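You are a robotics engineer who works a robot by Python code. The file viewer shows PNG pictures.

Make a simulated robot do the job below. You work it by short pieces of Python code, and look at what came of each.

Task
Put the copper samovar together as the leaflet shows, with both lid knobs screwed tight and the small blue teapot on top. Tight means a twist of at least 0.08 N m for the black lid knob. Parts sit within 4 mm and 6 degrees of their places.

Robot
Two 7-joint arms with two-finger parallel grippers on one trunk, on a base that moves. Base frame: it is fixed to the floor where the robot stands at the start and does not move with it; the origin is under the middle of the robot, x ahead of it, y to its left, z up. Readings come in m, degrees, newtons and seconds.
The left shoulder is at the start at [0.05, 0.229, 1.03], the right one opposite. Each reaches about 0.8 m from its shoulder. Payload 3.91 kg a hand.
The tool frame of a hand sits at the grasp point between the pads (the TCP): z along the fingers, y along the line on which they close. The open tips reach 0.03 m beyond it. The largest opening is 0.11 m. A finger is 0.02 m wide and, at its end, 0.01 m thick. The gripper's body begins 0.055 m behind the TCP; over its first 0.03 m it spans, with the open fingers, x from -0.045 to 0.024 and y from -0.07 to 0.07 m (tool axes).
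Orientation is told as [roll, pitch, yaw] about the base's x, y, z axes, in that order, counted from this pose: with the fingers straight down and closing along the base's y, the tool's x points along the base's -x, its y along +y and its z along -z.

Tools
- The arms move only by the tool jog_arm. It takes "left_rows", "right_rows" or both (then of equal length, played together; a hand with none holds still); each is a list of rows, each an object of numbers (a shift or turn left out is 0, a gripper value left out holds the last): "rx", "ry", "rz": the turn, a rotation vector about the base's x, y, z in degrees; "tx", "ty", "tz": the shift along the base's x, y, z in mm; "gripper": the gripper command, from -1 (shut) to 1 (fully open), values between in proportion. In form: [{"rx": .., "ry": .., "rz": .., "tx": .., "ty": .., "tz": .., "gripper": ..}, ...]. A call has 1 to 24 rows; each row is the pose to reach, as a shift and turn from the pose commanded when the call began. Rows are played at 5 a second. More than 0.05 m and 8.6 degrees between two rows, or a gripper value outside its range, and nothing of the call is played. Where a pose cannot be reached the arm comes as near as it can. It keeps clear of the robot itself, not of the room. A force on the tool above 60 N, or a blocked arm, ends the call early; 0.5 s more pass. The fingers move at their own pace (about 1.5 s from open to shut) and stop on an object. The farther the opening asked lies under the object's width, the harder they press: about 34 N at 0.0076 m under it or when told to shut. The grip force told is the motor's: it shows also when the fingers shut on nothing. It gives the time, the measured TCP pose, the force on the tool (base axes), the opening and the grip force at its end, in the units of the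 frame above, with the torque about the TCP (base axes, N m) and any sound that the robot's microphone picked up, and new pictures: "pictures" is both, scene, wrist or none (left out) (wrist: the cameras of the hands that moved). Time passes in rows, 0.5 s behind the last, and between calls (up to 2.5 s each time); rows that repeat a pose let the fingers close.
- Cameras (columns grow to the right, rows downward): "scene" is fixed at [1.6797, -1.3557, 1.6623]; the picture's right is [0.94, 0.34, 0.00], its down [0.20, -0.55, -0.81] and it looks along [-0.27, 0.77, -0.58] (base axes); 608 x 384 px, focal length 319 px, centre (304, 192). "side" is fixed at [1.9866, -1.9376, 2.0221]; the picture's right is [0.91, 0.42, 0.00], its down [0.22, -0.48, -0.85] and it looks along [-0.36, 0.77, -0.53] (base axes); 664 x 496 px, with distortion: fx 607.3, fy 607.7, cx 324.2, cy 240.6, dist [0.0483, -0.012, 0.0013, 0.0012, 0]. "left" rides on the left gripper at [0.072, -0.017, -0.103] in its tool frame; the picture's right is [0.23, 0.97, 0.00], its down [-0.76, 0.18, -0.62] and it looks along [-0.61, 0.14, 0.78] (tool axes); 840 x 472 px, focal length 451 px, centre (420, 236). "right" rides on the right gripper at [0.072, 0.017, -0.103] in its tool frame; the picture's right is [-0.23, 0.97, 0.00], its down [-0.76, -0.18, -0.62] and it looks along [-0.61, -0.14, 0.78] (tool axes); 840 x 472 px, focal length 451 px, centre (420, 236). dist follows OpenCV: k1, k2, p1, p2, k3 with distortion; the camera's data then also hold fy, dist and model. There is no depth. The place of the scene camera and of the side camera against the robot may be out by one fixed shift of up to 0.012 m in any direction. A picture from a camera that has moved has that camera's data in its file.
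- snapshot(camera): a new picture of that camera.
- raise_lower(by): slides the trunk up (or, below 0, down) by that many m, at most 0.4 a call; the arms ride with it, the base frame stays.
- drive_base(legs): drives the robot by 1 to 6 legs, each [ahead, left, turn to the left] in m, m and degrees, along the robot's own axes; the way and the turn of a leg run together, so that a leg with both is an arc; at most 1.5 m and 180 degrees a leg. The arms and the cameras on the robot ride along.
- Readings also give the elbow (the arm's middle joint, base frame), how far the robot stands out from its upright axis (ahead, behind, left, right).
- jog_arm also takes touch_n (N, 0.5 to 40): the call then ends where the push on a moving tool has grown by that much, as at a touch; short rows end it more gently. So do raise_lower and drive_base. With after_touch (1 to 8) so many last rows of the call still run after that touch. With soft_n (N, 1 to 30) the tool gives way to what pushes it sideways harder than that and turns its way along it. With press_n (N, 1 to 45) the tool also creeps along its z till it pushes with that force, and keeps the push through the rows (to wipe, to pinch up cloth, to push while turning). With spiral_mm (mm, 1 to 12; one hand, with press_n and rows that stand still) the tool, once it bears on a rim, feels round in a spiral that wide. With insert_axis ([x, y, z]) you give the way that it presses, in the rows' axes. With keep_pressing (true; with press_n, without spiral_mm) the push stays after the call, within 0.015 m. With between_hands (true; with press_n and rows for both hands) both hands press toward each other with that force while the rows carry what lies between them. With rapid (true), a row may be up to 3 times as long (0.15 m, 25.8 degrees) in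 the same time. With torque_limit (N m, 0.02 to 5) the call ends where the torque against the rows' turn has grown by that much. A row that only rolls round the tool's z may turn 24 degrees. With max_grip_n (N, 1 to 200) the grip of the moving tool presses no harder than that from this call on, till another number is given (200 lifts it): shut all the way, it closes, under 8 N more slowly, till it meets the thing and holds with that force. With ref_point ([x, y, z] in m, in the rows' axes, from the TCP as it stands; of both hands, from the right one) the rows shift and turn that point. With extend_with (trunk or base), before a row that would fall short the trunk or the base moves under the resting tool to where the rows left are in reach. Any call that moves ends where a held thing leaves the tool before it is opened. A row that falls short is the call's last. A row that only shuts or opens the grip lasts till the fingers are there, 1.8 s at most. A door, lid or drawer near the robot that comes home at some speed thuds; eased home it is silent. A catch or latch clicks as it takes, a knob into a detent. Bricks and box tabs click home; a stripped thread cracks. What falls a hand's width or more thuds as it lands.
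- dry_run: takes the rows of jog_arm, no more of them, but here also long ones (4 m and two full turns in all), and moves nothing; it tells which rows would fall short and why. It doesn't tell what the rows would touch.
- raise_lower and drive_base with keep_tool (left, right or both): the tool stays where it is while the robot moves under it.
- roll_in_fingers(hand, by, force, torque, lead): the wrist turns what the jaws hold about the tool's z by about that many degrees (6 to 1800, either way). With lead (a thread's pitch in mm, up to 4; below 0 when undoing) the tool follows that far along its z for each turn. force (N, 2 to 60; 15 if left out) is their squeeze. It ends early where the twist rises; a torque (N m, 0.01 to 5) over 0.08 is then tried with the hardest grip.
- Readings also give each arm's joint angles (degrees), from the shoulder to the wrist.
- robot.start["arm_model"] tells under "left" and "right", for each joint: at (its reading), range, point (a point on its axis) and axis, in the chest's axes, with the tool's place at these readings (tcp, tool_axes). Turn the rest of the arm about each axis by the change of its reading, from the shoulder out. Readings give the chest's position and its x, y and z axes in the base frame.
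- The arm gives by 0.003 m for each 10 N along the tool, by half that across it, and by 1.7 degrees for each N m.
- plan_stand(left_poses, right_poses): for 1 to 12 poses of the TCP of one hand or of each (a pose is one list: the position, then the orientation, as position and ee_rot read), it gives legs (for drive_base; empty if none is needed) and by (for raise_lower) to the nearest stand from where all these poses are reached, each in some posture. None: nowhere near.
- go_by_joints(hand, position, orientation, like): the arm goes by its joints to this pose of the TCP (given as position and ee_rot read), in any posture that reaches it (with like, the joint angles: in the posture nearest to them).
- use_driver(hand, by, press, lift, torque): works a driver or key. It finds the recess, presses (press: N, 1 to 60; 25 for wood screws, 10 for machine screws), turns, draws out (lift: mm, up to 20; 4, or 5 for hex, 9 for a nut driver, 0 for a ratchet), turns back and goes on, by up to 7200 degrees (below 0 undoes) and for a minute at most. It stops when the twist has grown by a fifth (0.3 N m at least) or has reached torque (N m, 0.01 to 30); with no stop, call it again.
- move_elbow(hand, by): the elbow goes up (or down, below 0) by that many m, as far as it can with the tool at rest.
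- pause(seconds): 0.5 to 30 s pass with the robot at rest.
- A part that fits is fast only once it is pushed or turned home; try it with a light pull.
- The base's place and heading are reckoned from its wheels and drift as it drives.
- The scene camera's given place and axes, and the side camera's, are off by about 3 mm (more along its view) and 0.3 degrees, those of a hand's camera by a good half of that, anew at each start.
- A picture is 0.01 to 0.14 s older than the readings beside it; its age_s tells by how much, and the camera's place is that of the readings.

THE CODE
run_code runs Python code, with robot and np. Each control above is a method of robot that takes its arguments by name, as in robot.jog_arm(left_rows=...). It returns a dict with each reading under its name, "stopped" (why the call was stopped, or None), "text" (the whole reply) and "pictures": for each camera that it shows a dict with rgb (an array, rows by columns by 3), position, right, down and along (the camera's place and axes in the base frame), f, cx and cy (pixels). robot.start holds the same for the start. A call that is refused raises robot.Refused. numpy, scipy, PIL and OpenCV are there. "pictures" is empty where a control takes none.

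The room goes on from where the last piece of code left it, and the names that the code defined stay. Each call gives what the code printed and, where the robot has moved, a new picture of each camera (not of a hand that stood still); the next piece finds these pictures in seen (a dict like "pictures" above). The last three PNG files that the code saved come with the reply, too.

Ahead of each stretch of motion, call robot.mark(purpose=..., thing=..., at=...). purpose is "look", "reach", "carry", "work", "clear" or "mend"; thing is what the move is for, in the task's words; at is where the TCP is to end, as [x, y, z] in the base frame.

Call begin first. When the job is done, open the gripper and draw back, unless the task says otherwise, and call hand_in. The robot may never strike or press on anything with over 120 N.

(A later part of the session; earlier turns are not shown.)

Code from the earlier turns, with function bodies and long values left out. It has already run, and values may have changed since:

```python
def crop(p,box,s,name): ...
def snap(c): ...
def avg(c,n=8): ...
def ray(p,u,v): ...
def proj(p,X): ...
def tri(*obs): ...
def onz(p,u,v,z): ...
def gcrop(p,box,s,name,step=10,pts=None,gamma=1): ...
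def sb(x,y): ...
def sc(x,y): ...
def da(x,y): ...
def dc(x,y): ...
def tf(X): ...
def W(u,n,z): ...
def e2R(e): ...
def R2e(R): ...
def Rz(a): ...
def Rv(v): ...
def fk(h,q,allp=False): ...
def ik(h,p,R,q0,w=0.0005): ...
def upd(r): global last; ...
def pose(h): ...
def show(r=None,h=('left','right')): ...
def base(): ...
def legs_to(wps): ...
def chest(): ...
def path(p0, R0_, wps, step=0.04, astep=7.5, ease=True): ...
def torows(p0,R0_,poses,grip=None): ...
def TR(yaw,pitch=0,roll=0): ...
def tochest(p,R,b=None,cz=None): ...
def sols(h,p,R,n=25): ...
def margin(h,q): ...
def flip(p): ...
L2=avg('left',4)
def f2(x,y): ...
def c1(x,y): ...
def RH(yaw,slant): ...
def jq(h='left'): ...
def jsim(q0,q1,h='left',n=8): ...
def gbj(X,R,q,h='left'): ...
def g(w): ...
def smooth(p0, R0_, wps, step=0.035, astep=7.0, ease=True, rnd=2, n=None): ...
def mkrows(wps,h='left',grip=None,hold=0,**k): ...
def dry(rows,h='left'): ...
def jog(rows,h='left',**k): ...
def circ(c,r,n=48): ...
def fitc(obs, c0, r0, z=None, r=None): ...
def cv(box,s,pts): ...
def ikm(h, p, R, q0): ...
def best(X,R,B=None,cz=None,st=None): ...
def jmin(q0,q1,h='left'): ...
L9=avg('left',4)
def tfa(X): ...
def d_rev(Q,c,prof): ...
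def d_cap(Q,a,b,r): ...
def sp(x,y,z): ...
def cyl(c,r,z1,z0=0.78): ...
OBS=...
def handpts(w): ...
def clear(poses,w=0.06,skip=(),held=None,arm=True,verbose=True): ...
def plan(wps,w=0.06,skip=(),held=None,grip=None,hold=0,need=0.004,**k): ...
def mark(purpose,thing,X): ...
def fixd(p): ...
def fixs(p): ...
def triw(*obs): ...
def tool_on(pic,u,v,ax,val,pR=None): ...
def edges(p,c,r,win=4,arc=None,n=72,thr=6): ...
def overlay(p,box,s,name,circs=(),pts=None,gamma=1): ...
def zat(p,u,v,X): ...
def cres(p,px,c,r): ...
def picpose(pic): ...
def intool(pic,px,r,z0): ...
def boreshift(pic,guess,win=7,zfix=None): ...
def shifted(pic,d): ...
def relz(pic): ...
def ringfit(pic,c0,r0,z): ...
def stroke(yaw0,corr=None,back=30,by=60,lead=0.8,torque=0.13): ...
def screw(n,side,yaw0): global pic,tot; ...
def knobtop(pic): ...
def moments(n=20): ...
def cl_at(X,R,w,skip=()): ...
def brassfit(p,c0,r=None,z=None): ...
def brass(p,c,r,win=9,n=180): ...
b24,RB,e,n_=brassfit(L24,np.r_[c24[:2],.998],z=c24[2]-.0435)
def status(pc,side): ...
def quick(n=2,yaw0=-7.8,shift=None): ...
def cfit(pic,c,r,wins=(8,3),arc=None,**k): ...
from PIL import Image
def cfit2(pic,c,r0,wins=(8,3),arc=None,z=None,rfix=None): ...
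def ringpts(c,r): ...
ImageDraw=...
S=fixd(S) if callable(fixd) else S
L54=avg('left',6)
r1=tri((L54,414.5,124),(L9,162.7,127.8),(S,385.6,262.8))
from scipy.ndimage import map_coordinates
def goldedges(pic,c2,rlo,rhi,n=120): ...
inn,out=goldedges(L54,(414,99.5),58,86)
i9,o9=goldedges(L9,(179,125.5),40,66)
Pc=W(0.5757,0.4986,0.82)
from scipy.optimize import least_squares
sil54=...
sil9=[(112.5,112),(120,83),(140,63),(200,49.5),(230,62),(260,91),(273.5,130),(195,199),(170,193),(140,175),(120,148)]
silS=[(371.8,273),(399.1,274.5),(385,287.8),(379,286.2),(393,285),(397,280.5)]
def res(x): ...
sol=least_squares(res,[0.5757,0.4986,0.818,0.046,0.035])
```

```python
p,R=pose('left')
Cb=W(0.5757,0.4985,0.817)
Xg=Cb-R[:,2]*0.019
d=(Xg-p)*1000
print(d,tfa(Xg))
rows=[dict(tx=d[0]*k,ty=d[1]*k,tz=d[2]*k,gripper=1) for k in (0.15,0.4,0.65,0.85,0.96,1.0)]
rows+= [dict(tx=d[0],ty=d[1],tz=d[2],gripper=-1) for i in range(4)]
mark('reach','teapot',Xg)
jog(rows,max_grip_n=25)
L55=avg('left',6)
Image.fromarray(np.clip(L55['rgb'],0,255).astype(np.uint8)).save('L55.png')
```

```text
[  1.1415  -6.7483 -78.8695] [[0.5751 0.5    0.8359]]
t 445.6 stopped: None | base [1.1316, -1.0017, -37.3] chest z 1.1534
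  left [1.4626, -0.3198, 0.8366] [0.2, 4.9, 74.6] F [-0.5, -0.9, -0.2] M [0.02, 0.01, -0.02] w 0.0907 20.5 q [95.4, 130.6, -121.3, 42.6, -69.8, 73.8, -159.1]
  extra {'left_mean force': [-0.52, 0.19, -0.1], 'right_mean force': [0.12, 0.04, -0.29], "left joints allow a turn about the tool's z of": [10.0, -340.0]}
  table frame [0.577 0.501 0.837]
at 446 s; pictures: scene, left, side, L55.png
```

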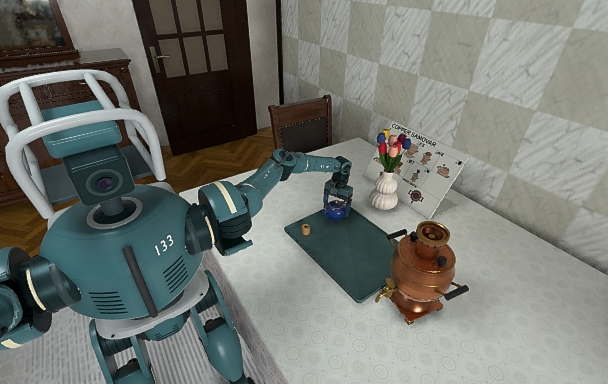

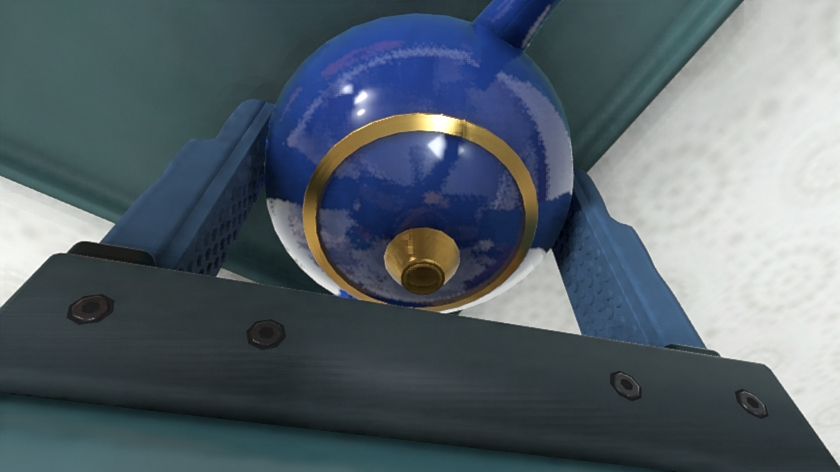

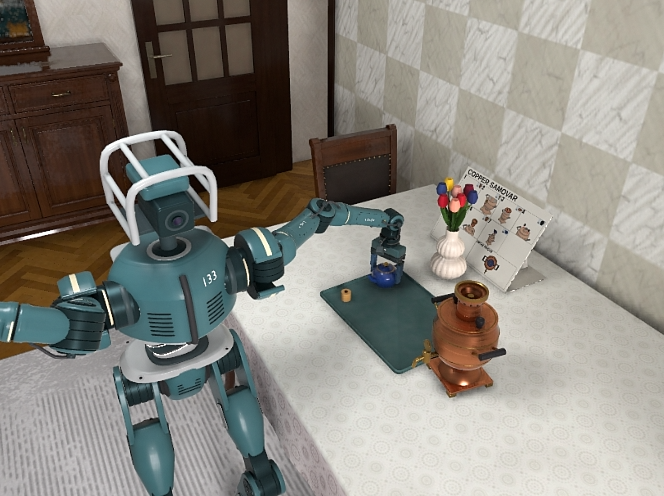

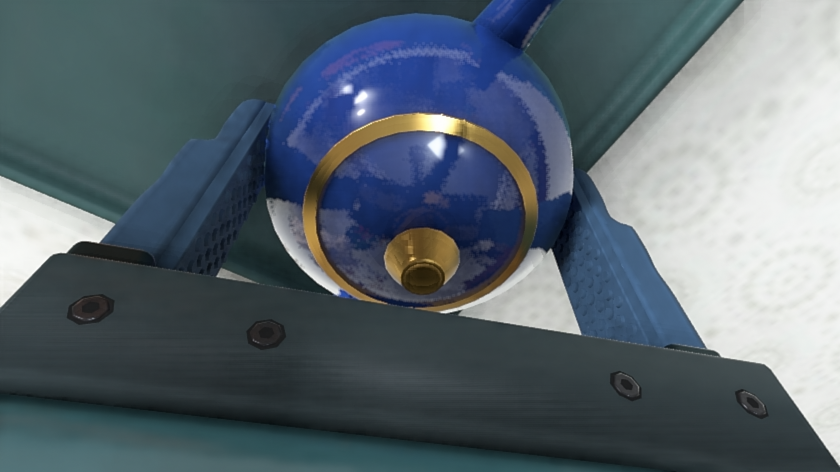

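```python
inn55,out55=goldedges(L55,(420,215),80,128)
print(len(inn55))
pg,Rgp=picpose(L55)
oi=fitc([(L55,inn55)],W(0.576,0.499,0.847),0.0263,r=0.0263); oo=fitc([(L55,out55)],W(0.576,0.499,0.846),0.03,r=0.03)
print(tfa(oi[0]),oi[1:],tfa(oo[0]),oo[1:],tfa(pg),tfa(pose('left')[0]))
for nm,a1,a2 in (('inner',inn,inn55),('outer',out,out55)):
    o=fitc([(L54,a1),(L55,a2)],W(0.575,0.499,0.84),0.03); print(nm,tfa(o[0]),o[1:])
print('knob',[tfa(onz(L55,422.5,277,z)) for z in (0.862,0.864,0.866)])
gcrop(L55,(440,0,600,90),6,'a.png',step=10,gamma=0.6)
```

```text
100
[[0.5785 0.4989 0.847 ]] (0.0263, np.float64(0.6306151681510268)) [[0.5785 0.4989 0.8456]] (0.03, np.float64(0.6110116872943764)) [[0.5768 0.5009 0.8347]] [[0.5766 0.5011 0.8366]]
inner [[0.576  0.5014 0.8415]] (np.float64(0.027731981785208464), np.float64(2.7168319075079))
outer [[0.5761 0.5013 0.8402]] (np.float64(0.03150759897001086), np.float64(2.7237046209834594))
knob [array([[0.5764, 0.5016, 0.862 ]]), array([[0.5774, 0.5003, 0.864 ]]), array([[0.5784, 0.499 , 0.866 ]])]
at 446 s; pictures: a.png
```

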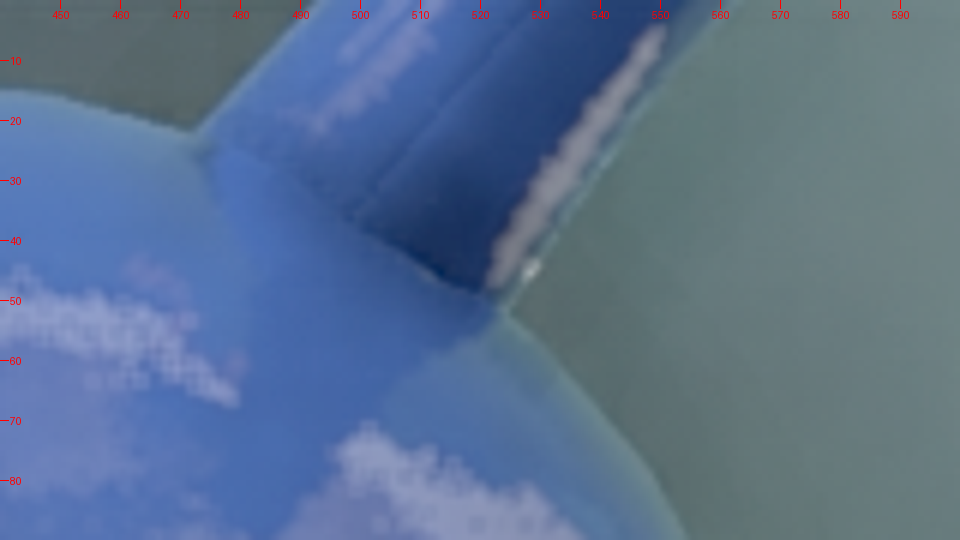

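```python
ax=oi[0].copy()
for z in (0.81,0.815,0.82,0.825):
    a_=tfa(onz(L55,498.5,37,z))[0]; b_=tfa(onz(L55,528.5,0,z))[0]
    print(z,a_,np.linalg.norm(a_[:2]-tfa(ax)[0][:2]),np.degrees(np.arctan2(*(a_[:2]-tfa(ax)[0][:2])[::-1])),np.degrees(np.arctan2(*(b_[:2]-tfa(ax)[0][:2])[::-1])))
p,R=pose('left')
ringPT=Rgp.T@(oi[0]-pg)
footPT=Rgp.T@(np.array([ax[0],ax[1],0.785])-pg)
footPT_read=R.T@(np.array([ax[0]-pg[0]+p[0],ax[1]-pg[1]+p[1],0.785])-p)
upPT=Rgp.T@np.array([0,0,1.])
print(footPT,footPT_read)
sd=W(np.cos(np.radians(-84.7)),np.sin(np.radians(-84.7)),0)-W(0,0,0)
spoutT=Rgp.T@sd
pts=[ringpts([ax[0],ax[1],0.785],0.028),ringpts([ax[0],ax[1],0.80],0.041),ringpts([ax[0],ax[1],0.817],0.046),ringpts([ax[0],ax[1],0.846],0.031)]
pts.append(np.array([[ax[0]+sd[0]*s,ax[1]+sd[1]*s,z] for s,z in ((0.055,0.805),(0.07,0.82),(0.078,0.845),(-0.06,0.805),(-0.075,0.825),(-0.07,0.848))]))
heldP=(np.vstack(pts)-pg)@Rgp
OBS.pop('pot',None)
turn=-7.8+84.7
Rp=Rz(turn)@R
print(R2e(Rp), np.degrees(np.arctan2(*(tfa(W(0,0,0)+Rp@spoutT)[0][:2])[::-1])))
Cc=W(1.0455,0.449,1.0793)
Xh=np.array([Cc[0],Cc[1],1.0793+0.012])-Rp@footPT
print(tfa(Xh))
wps=[(p+[0,0,0.04],R),(W(0.64,0.49,0.99),Rz(turn*0.2)@R),(W(0.86,0.465,1.15),Rz(turn*0.75)@R),(Xh+[0,0,0.015]-0.05*(W(1,0,0)-W(0,0,0)),Rz(turn*0.97)@R),(Xh,Rp)]
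rows=plan(wps=wps,w=0.092,held=heldP,skip=('table',),n=24)
print(len(rows))
for r_ in rows: print({k:round(v,1) for k,v in r_.items()})
```

```text
0.81 [0.5828 0.4541 0.81  ] 0.04497641432795441 -84.49965055257567 -86.17259162819121
0.815 [0.5841 0.4539 0.815 ] 0.04530894503020292 -82.93843719300361 -84.85709652774611
0.82 [0.5853 0.4537 0.82  ] 0.045674612020756435 -81.4010948464932 -83.53598727707723
0.825 [0.5866 0.4535 0.825 ] 0.04607262632290334 -79.88924083307276 -82.21064014582579
[-0.0017 -0.0008  0.0498] [-0.0019 -0.001   0.0516]
[  0.2   4.9 151.5] -7.905794779521905
[[1.0431 0.4479 1.141 ]]
clearance {'body': (0.035, 23), 'crown': (0.011, 24)} q end [ -2. 126. -26.  59. -42.  84. -31.]
24 rows: every row is in reach
24
{'tx': 0.0, 'ty': 0.0, 'tz': 13.9, 'rx': 0.0, 'ry': 0.0, 'rz': 0.0}
{'tx': 2.0, 'ty': -2.2, 'tz': 37.3, 'rx': 0.0, 'ry': 0.0, 'rz': 0.7}
{'tx': 9.3, 'ty': -10.1, 'tz': 63.0, 'rx': 0.0, 'ry': -0.0, 'rz': 3.3}
{'tx': 18.2, 'ty': -19.9, 'tz': 87.5, 'rx': 0.0, 'ry': -0.0, 'rz': 6.4}
{'tx': 27.5, 'ty': -30.0, 'tz': 111.7, 'rx': -0.0, 'ry': -0.0, 'rz': 9.7}
{'tx': 38.0, 'ty': -41.2, 'tz': 135.0, 'rx': 0.0, 'ry': -0.0, 'rz': 13.2}
{'tx': 50.5, 'ty': -54.0, 'tz': 156.2, 'rx': -0.0, 'ry': -0.0, 'rz': 17.0}
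{'tx': 65.1, 'ty': -68.4, 'tz': 175.1, 'rx': -0.0, 'ry': -0.0, 'rz': 21.1}
{'tx': 81.3, 'ty': -84.1, 'tz': 191.4, 'rx': -0.0, 'ry': -0.0, 'rz': 25.4}
{'tx': 97.5, 'ty': -99.8, 'tz': 207.8, 'rx': -0.0, 'ry': -0.0, 'rz': 29.8}
{'tx': 113.7, 'ty': -115.5, 'tz': 224.1, 'rx': -0.0, 'ry': -0.0, 'rz': 34.1}
{'tx': 129.9, 'ty': -131.2, 'tz': 240.4, 'rx': -0.0, 'ry': -0.0, 'rz': 38.4}
{'tx': 146.1, 'ty': -146.9, 'tz': 256.7, 'rx': -0.0, 'ry': -0.0, 'rz': 42.7}
{'tx': 162.4, 'ty': -162.6, 'tz': 273.0, 'rx': 0.0, 'ry': -0.0, 'rz': 47.0}
{'tx': 178.6, 'ty': -178.4, 'tz': 289.4, 'rx': 0.0, 'ry': -0.0, 'rz': 51.3}
{'tx': 196.0, 'ty': -195.4, 'tz': 302.7, 'rx': 0.0, 'ry': -0.0, 'rz': 55.6}
{'tx': 214.9, 'ty': -214.0, 'tz': 311.3, 'rx': -0.0, 'ry': -0.0, 'rz': 59.6}
{'tx': 234.4, 'ty': -233.3, 'tz': 315.4, 'rx': 0.0, 'ry': -0.0, 'rz': 63.4}
{'tx': 254.1, 'ty': -253.0, 'tz': 316.7, 'rx': 0.0, 'ry': -0.0, 'rz': 66.9}
{'tx': 273.9, 'ty': -272.6, 'tz': 317.7, 'rx': 0.0, 'ry': -0.0, 'rz': 70.3}
{'tx': 294.1, 'ty': -291.7, 'tz': 317.0, 'rx': 0.0, 'ry': -0.0, 'rz': 73.4}
{'tx': 315.0, 'ty': -309.7, 'tz': 312.9, 'rx': 0.0, 'ry': -0.0, 'rz': 75.6}
{'tx': 329.8, 'ty': -321.1, 'tz': 307.3, 'rx': 0.0, 'ry': -0.0, 'rz': 76.5}
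{'tx': 337.2, 'ty': -326.8, 'tz': 304.4, 'rx': -0.0, 'ry': -0.0, 'rz': 76.9}
at 446 s; pictures: scene, side
```

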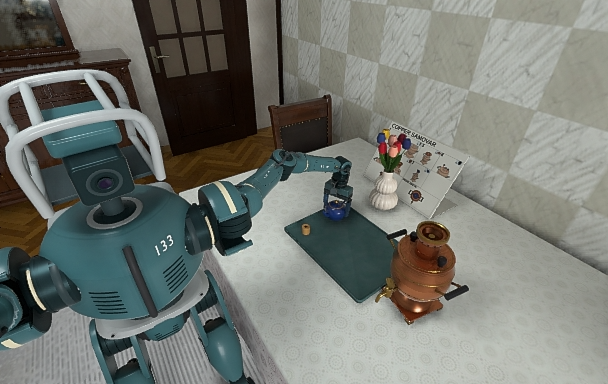

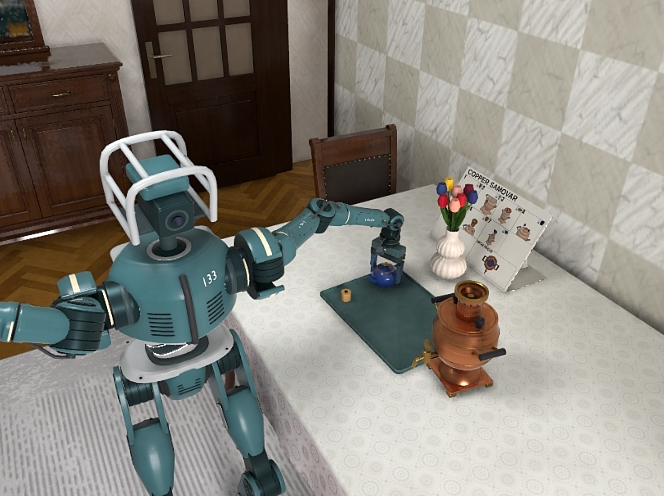

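```python
Xh=Xh+np.array([0,0,0.003])
wps=[(p+[0,0,0.04],R),(W(0.64,0.49,0.99),Rz(turn*0.2)@R),(W(0.86,0.465,1.15),Rz(turn*0.75)@R),(Xh+[0,0,0.014]-0.05*(W(1,0,0)-W(0,0,0)),Rz(turn*0.97)@R),(Xh,Rp)]
rows=plan(wps=wps,w=0.092,held=heldP,skip=('table',),n=24)
mark('carry','teapot',Xh-np.array([0,0,0.02]))
jog(rows)
L56=avg('left',8)
Image.fromarray(np.clip(L56['rgb'],0,255).astype(np.uint8)).save('L56.png')
```

```text
clearance {'body': (0.038, 24), 'crown': (0.014, 24)} q end [ -3. 126. -26.  59. -42.  84. -31.]
24 rows: every row is in reach
t 451.0 stopped: None | base [1.1316, -1.0017, -37.3] chest z 1.1528
  left [1.7991, -0.6475, 1.1435] [0.3, 4.9, 151.6] F [0.6, 0.0, -1.8] M [-0.01, -0.02, 0.01] w 0.0907 20.8 q [-1.0, 124.9, -24.1, 59.5, -45.2, 85.1, -29.4]
  extra {"left joints allow a turn about the tool's z of": [150.0, -230.0]}
  table frame [1.043 0.447 1.144]
at 451 s; pictures: scene, left, side, L56.png
```

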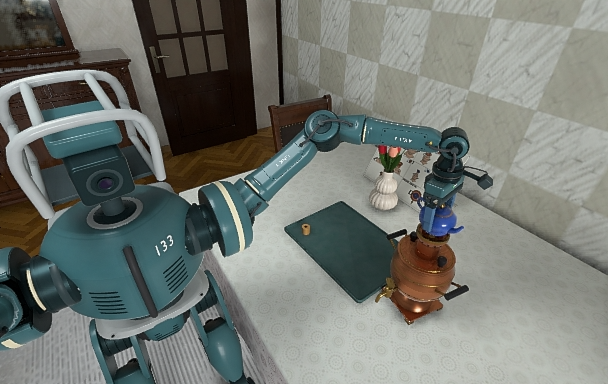

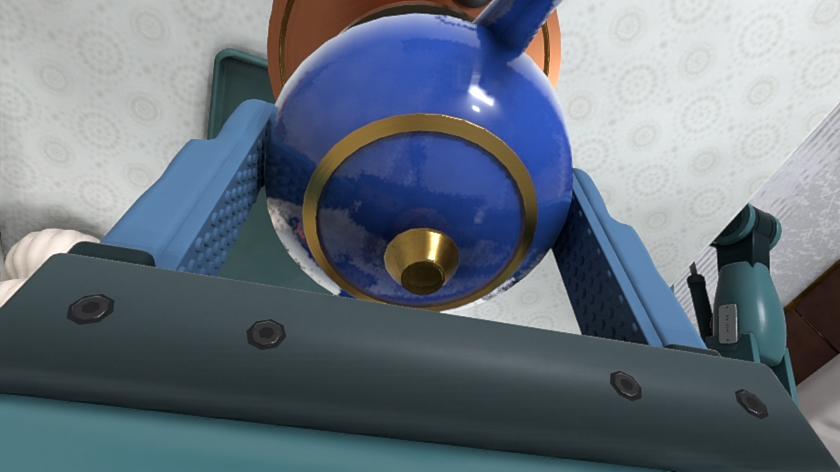

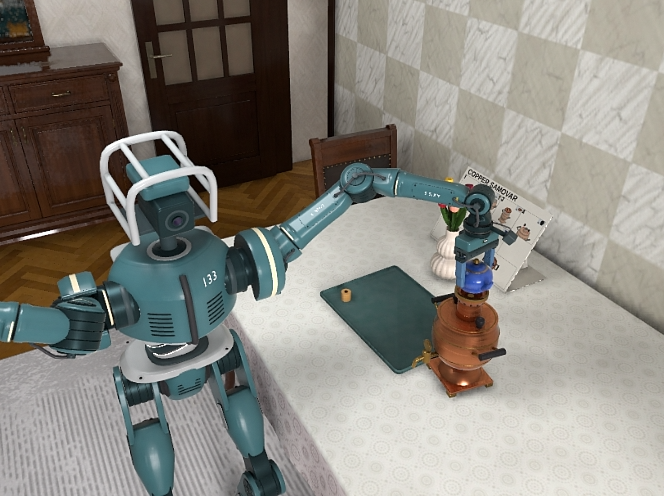

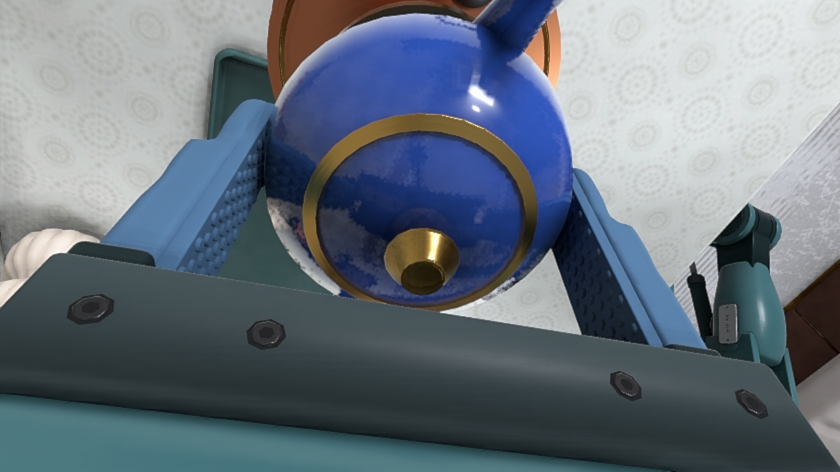

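```python
pp,RR=picpose(L56)
i56,o56=goldedges(L56,(420,215),80,128)
oi6=fitc([(L56,i56)],pp+RR@ringPT,0.0263,r=0.0263)
print('pot ring',tfa(oi6[0]),oi6[2],'expected',tfa(pp+RR@ringPT),'foot',tfa(pp+RR@footPT))
b56=brassfit(L56,W(1.0444,0.448,0.9978),r=RB,z=0.9978); print('brass',tfa(b56[0]),b56[1:])
overlay(L56,(250,0,590,110),4,'ov.png',circs=[(b56[0],RB),(b56[0]+(W(0.001,0.001,0.0815)-W(0,0,0)),0.0427)],gamma=0.6)
S2=avg('side',12); S2=fixd(S2)
gcrop(S2,(440,235,515,335),10,'b.png',step=10,gamma=0.8)
Sc2=fixs(avg('scene',12))
gcrop(Sc2,(400,190,470,270),12,'c.png',step=10,gamma=0.8)
```

```text
pot ring [[1.0446 0.4479 1.1531]] 0.5223609154899864 expected [[1.0452 0.448  1.1543]] foot [[1.0454 0.4477 1.0923]]
brass [[1.0448 0.4465 0.9978]] (np.float64(0.07143473640471236), np.float64(0.13205960920435486), 15)
at 451 s; pictures: ov.png, b.png, c.png
```

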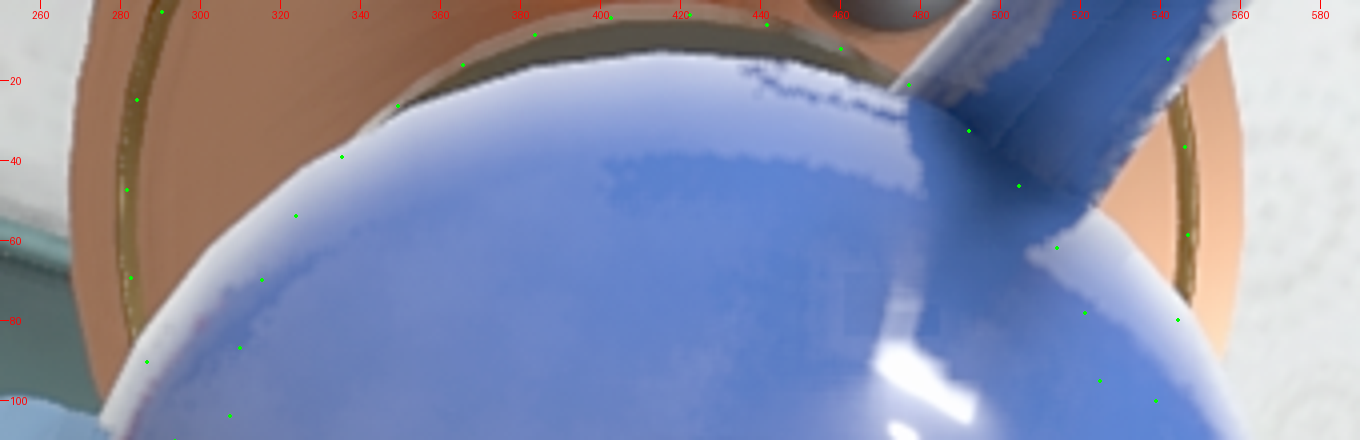

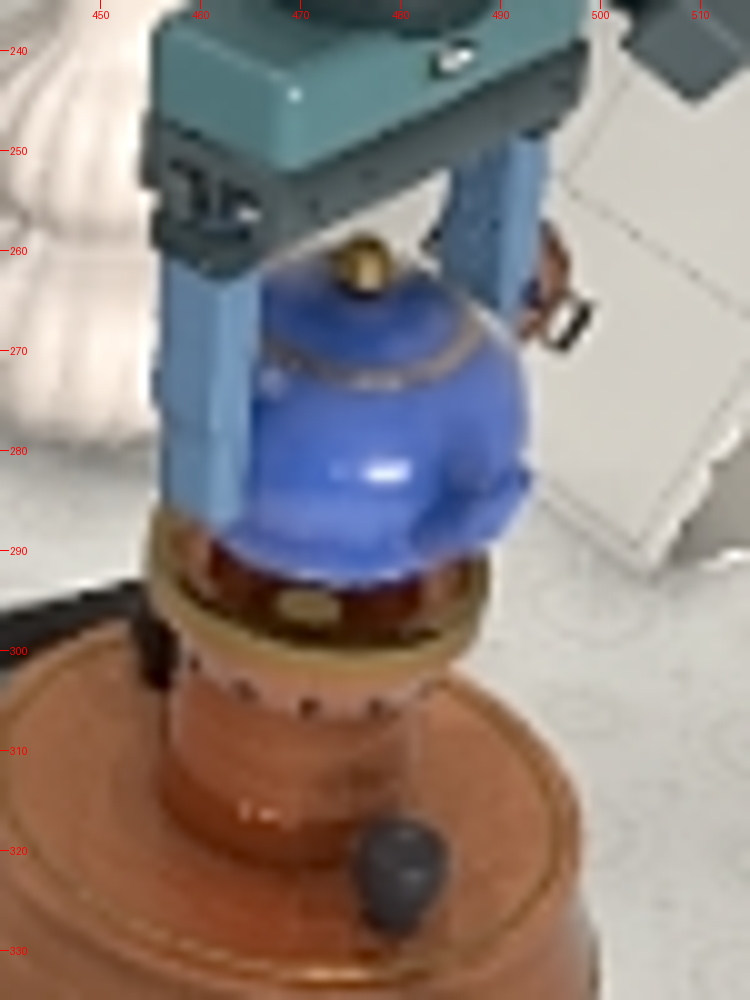

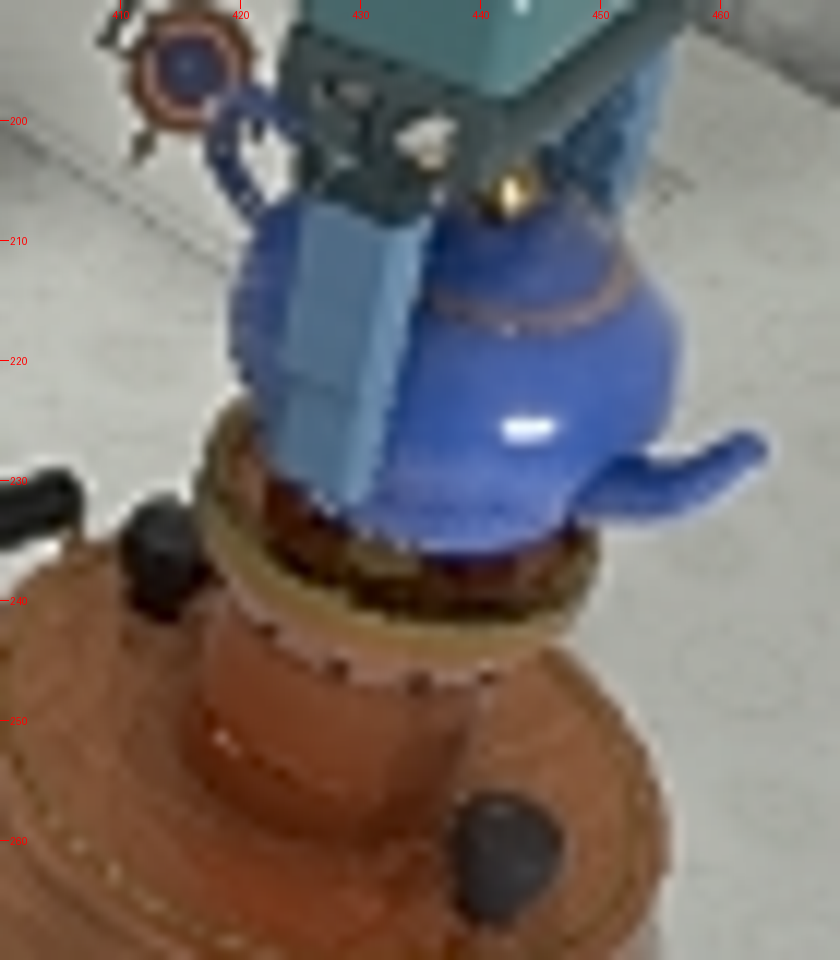

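```python
p,R=pose('left')
d=(W(0.0006,-0.0003,0)-W(0,0,0))*1000
rows=[]
for i,z in enumerate([3,6,9,12,14,16,18,20,22,24,26,28]):
    k=min(1,(i+1)/2)
    rows.append(dict(tx=d[0]*k,ty=d[1]*k,tz=-z))
mark('carry','teapot',p+np.array([d[0]/1000,d[1]/1000,-0.02]))
jog(rows,touch_n=4)
L57=avg('left',8)
pp,RR=picpose(L57)
i57,o57=goldedges(L57,(420,215),80,128)
oi7=fitc([(L57,i57)],pp+RR@ringPT,0.0263,r=0.0263)
print('pot ring',tfa(oi7[0]),oi7[2],'expected',tfa(pp+RR@ringPT),'foot',tfa(pp+RR@footPT))
b57=brassfit(L57,W(1.0444,0.448,0.9978),r=RB,z=0.9978); print('brass',tfa(b57[0]),b57[1:])
S2=fixd(avg('side',12))
gcrop(S2,(440,235,515,335),10,'b.png',step=10,gamma=0.8)
Sc2=fixs(avg('scene',12))
gcrop(Sc2,(400,190,470,270),12,'c.png',step=10,gamma=0.8)
```

```text
t 453.8 stopped: stopped in row 12 (left hand): the force on the tool changed by as much as was asked; the commanded pose now lies on the row's line, as far along as the tool got | base [1.1316, -1.0017, -37.3] chest z 1.1528
  left [1.7999, -0.6478, 1.1209] [-0.1, 4.9, 151.6] F [1.0, -0.1, 0.3] M [-0.06, -0.02, 0.02] w 0.0907 19.9 q [0.2, 123.6, -26.0, 62.4, -46.4, 81.9, -28.3]
  extra {"left joints allow a turn about the tool's z of": [150.0, -230.0], 'stopped in row 12 (left hand)': "the force on the tool changed by as much as was asked; the commanded pose now lies on the row's line, as far along as the tool got"}
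  table frame [1.044 0.447 1.121]
pot ring [[1.0456 0.4494 1.1313]] 0.5382849043557598 expected [[1.0462 0.4493 1.1325]] foot [[1.0462 0.4495 1.0705]]
brass [[1.045  0.4479 0.9978]] (np.float64(0.07143473640471236), np.float64(0.12766902750694964), 17)
at 454 s; pictures: scene, left, side, b.png, c.png
```

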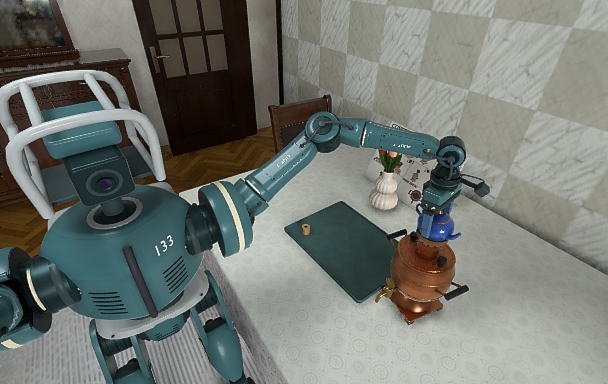

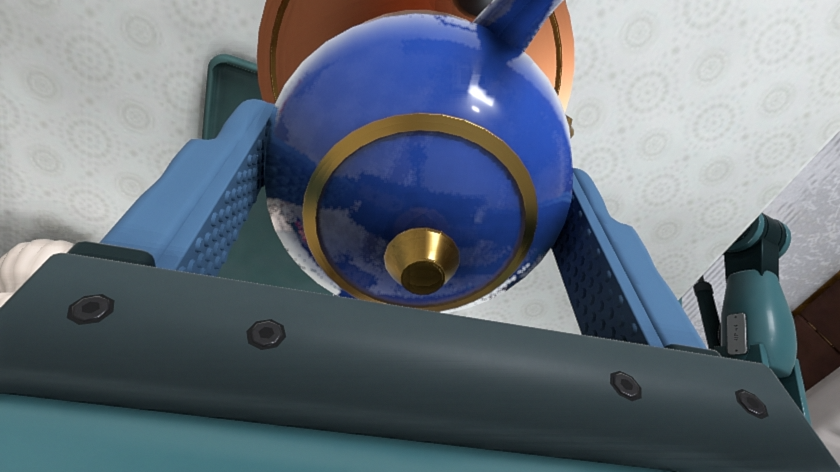

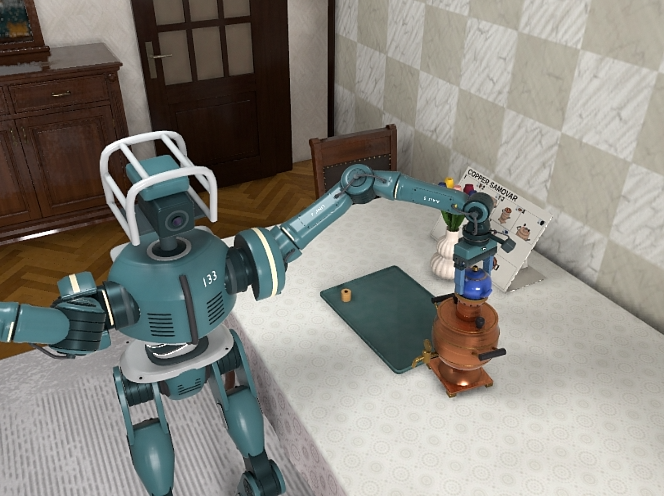

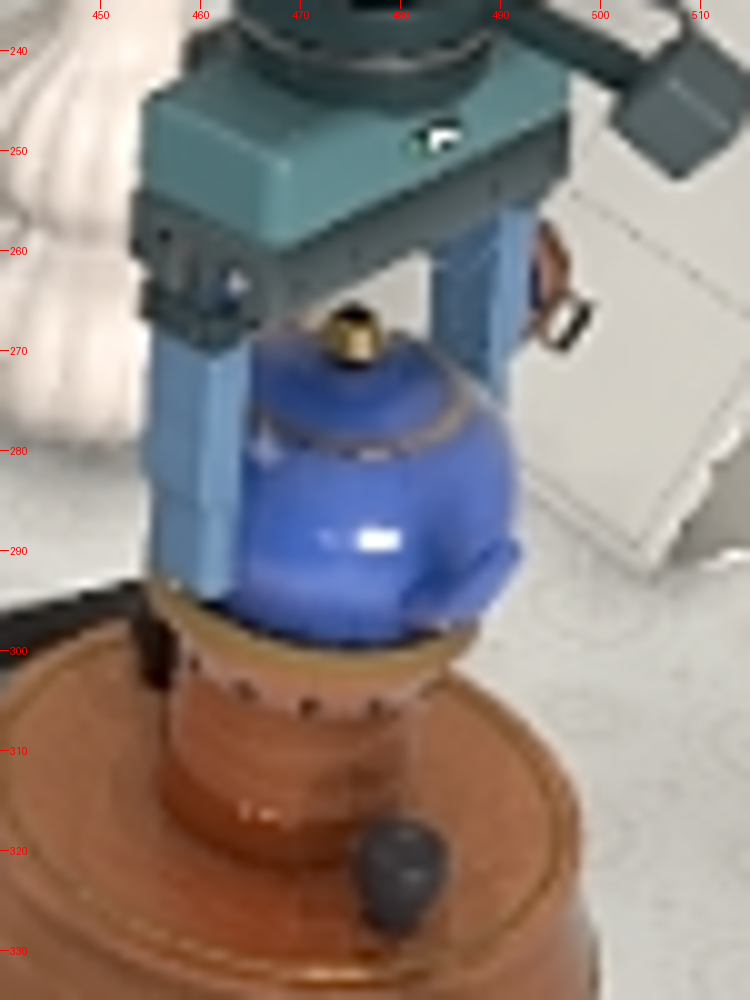

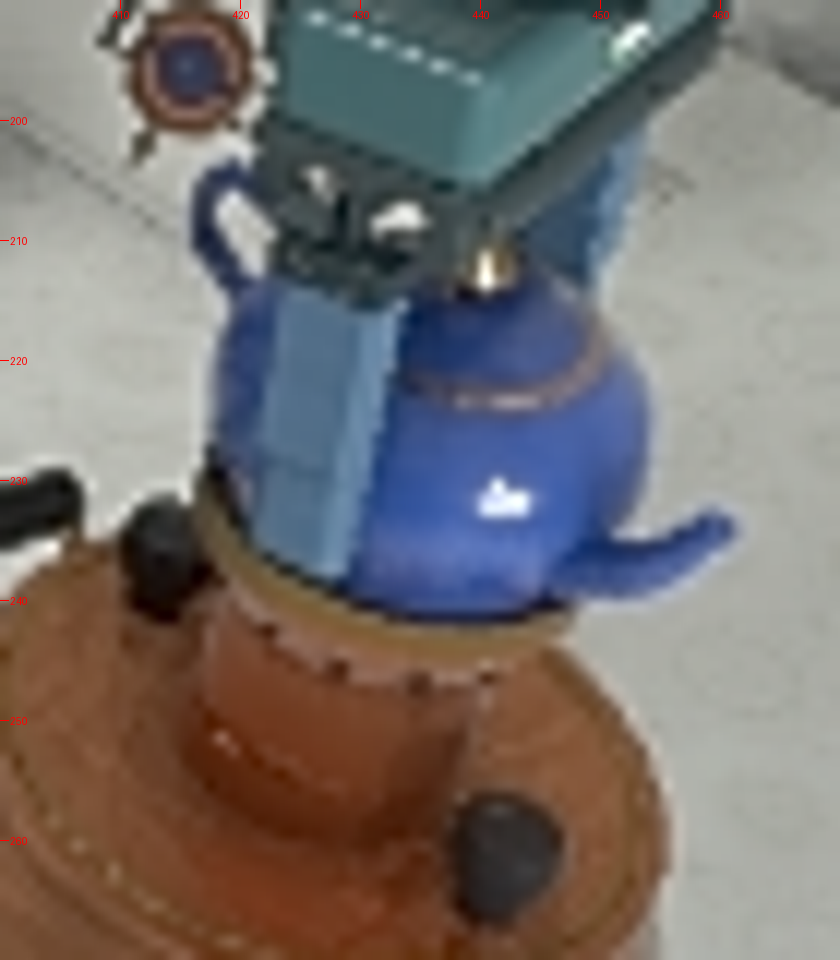

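```python
Ltop=tri((S2,490.5,263),(Sc2,415.5,195.5)); print(Ltop,tfa(Ltop[0]))
X=Ltop[0]
allp={k:v for k,v in globals().items() if isinstance(v,dict) and 'rgb' in v and 'position' in v and 'along' in v}
cands=[]
for k,pic in allp.items():
    try:
        uv=np.array(proj(pic,X)).ravel(); dd=(X-np.array(pic['position']))@np.array(pic['along'])
        H_,W_=pic['rgb'].shape[:2]
        f_=pic.get('f',pic.get('fx',600))
        if dd>0 and 0<uv[0]<W_ and 0<uv[1]<H_: cands.append((f_/dd,k,uv))
    except Exception as e: pass
cands.sort(key=lambda t:-t[0])
print([(round(a_),k,uv.round()) for a_,k,uv in cands[:12]])
tiles=[]
for sc,k,uv in cands[:8]:
    pic=allp[k]; hw=max(12,int(0.075*sc))
    im=Image.fromarray(np.clip(pic['rgb'],0,255).astype(np.uint8)).crop((int(uv[0]-hw),int(uv[1]-hw),int(uv[0]+hw),int(uv[1]+hw))).resize((400,400),Image.LANCZOS)
    ImageDraw.Draw(im).text((3,3),k,fill=(255,0,0)); tiles.append(im)
M=Image.new('RGB',(1600,800))
for i,t in enumerate(tiles): M.paste(t,((i%4)*400,(i//4)*400))
M.save('tiles.png')
```

```text
(array([ 1.7705, -0.1224,  0.829 ]), [array([ 0., -0.]), array([0., 0.])]) [[0.7001 0.8454 0.829 ]]
[(1004, 'L30', array([  0., 296.])), (999, 'PL', array([  9., 308.])), (993, 'L29', array([  4., 292.])), (975, 'L2', array([543.,  42.])), (949, 'L28', array([ 26., 277.])), (914, 'P_', array([ 33., 383.])), (914, 'L52', array([ 33., 383.])), (911, 'pic', array([ 34., 380.])), (911, 'L51', array([ 34., 380.])), (873, 'L38', array([ 39., 359.])), (866, 'L37', array([ 37., 357.])), (859, 'L36', array([ 41., 353.]))]
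at 454 s; pictures: tiles.png
```

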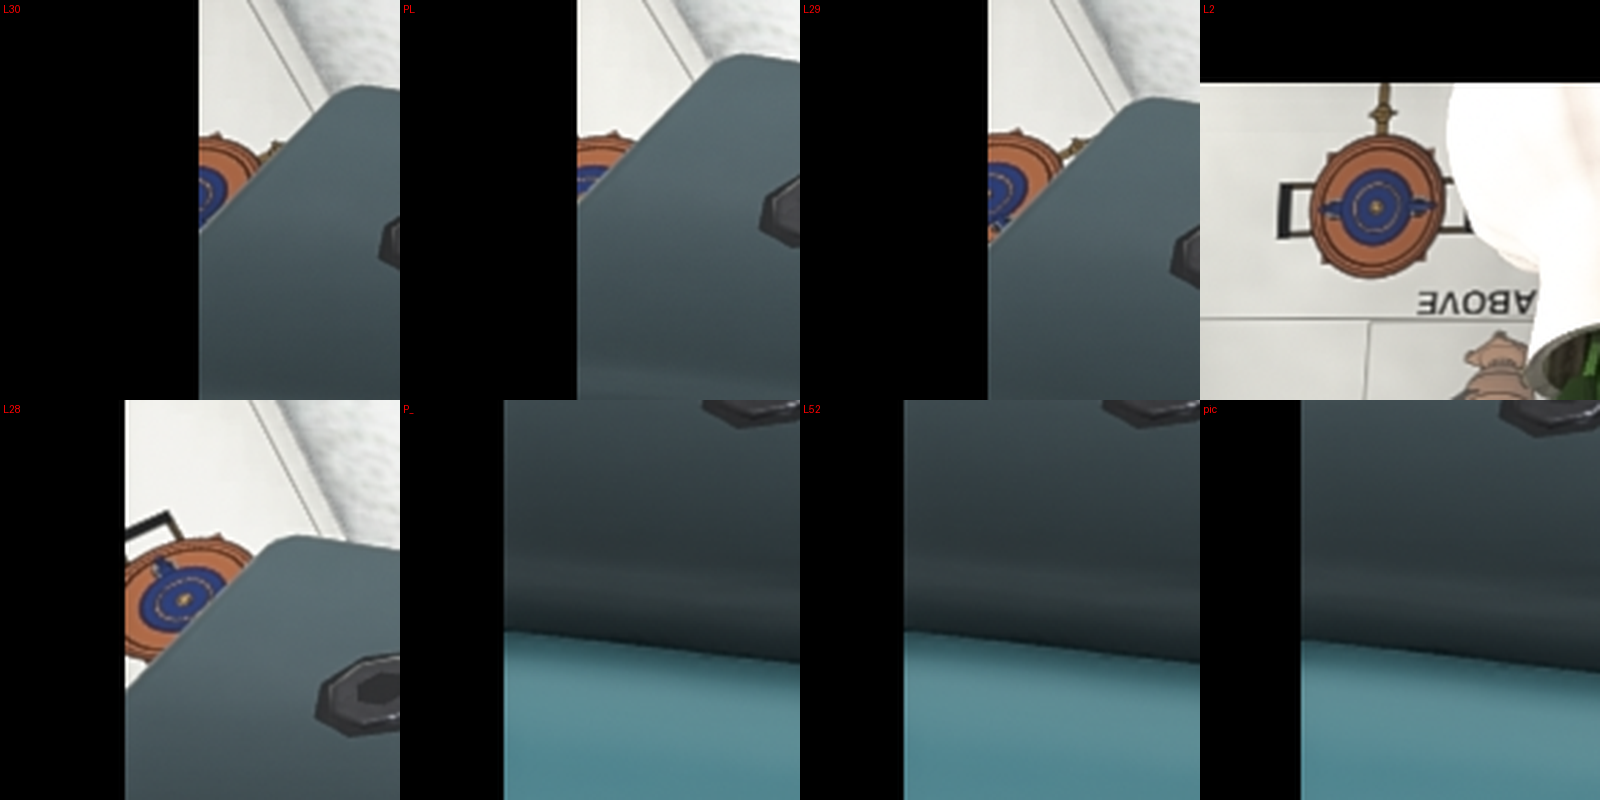

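```python
im=Image.fromarray(np.clip(L2['rgb'],0,255).astype(np.uint8)).rotate(180)
im.resize((1680,944),Image.LANCZOS).save('a.png')
u0,v0=840-534,472-45
im.crop((u0-45,v0-40,u0+45,v0+45)).resize((990,935),Image.BICUBIC).save('b.png')
```

```text
at 454 s; pictures: a.png, b.png
```

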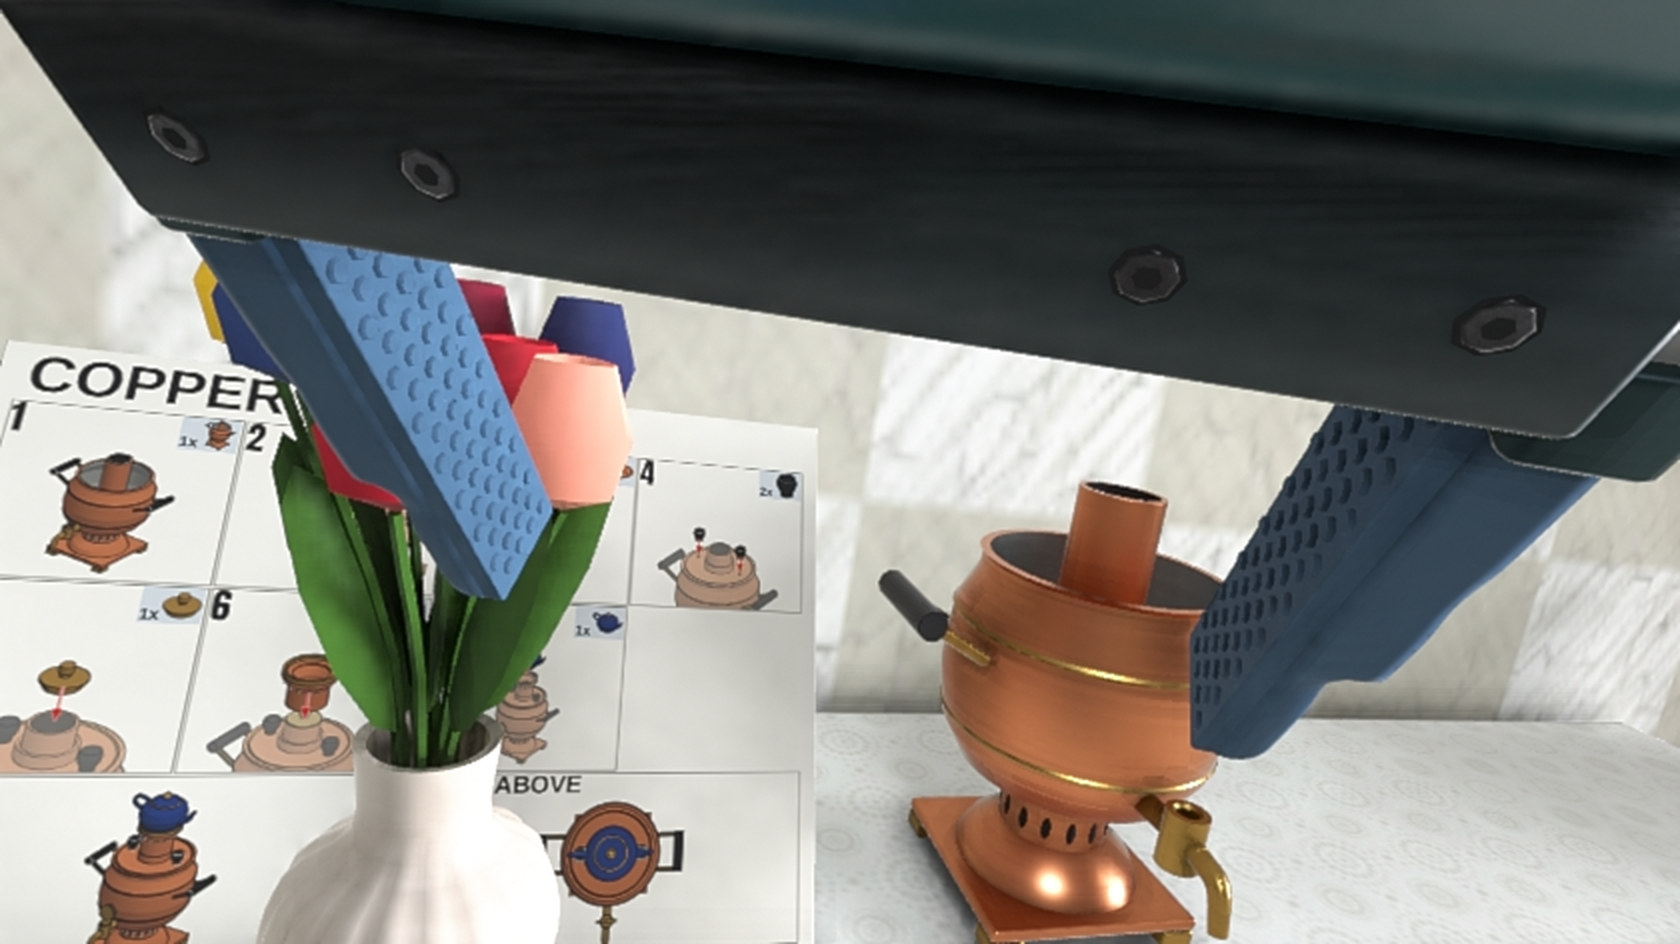

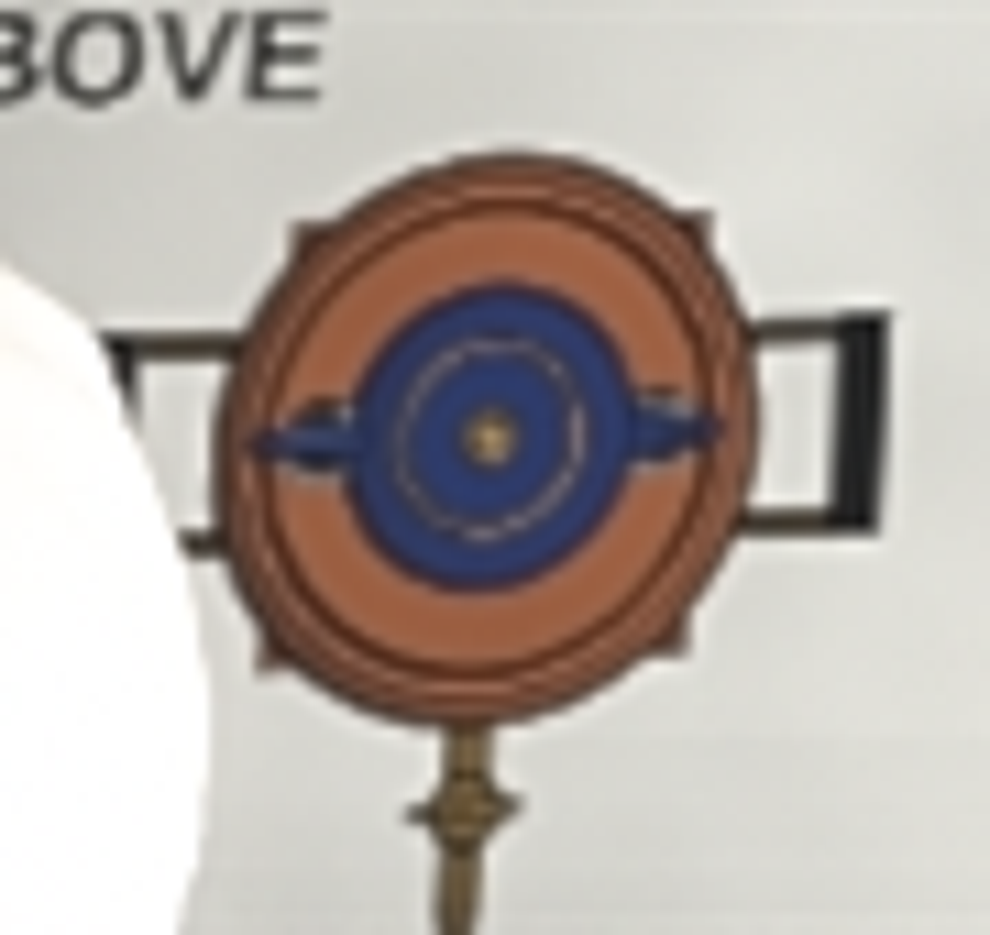

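```python
p,R=pose('left')
mark('clear','teapot',p+np.array([0,0,0.085]))
jog([dict(gripper=1),dict(),dict(),dict(tz=6),dict(tz=24),dict(tz=50),dict(tz=74),dict(tz=85)],max_grip_n=200)
L58=avg('left',8)
Image.fromarray(np.clip(L58['rgb'],0,255).astype(np.uint8)).save('L58.png')
```

```text
t 456.1 stopped: None | base [1.1316, -1.0017, -37.3] chest z 1.1528
  left [1.7998, -0.6472, 1.2075] [0.0, 4.9, 151.5] F [-0.3, 0.7, 0.9] M [0.03, -0.01, -0.04] w 0.1098 0.0 q [-6.6, 128.4, -17.9, 48.2, -42.8, 94.6, -33.0]
  extra {"left joints allow a turn about the tool's z of": [140.0, -220.0]}
  table frame [1.044 0.447 1.208]
at 456 s; pictures: scene, left, side, L58.png
```

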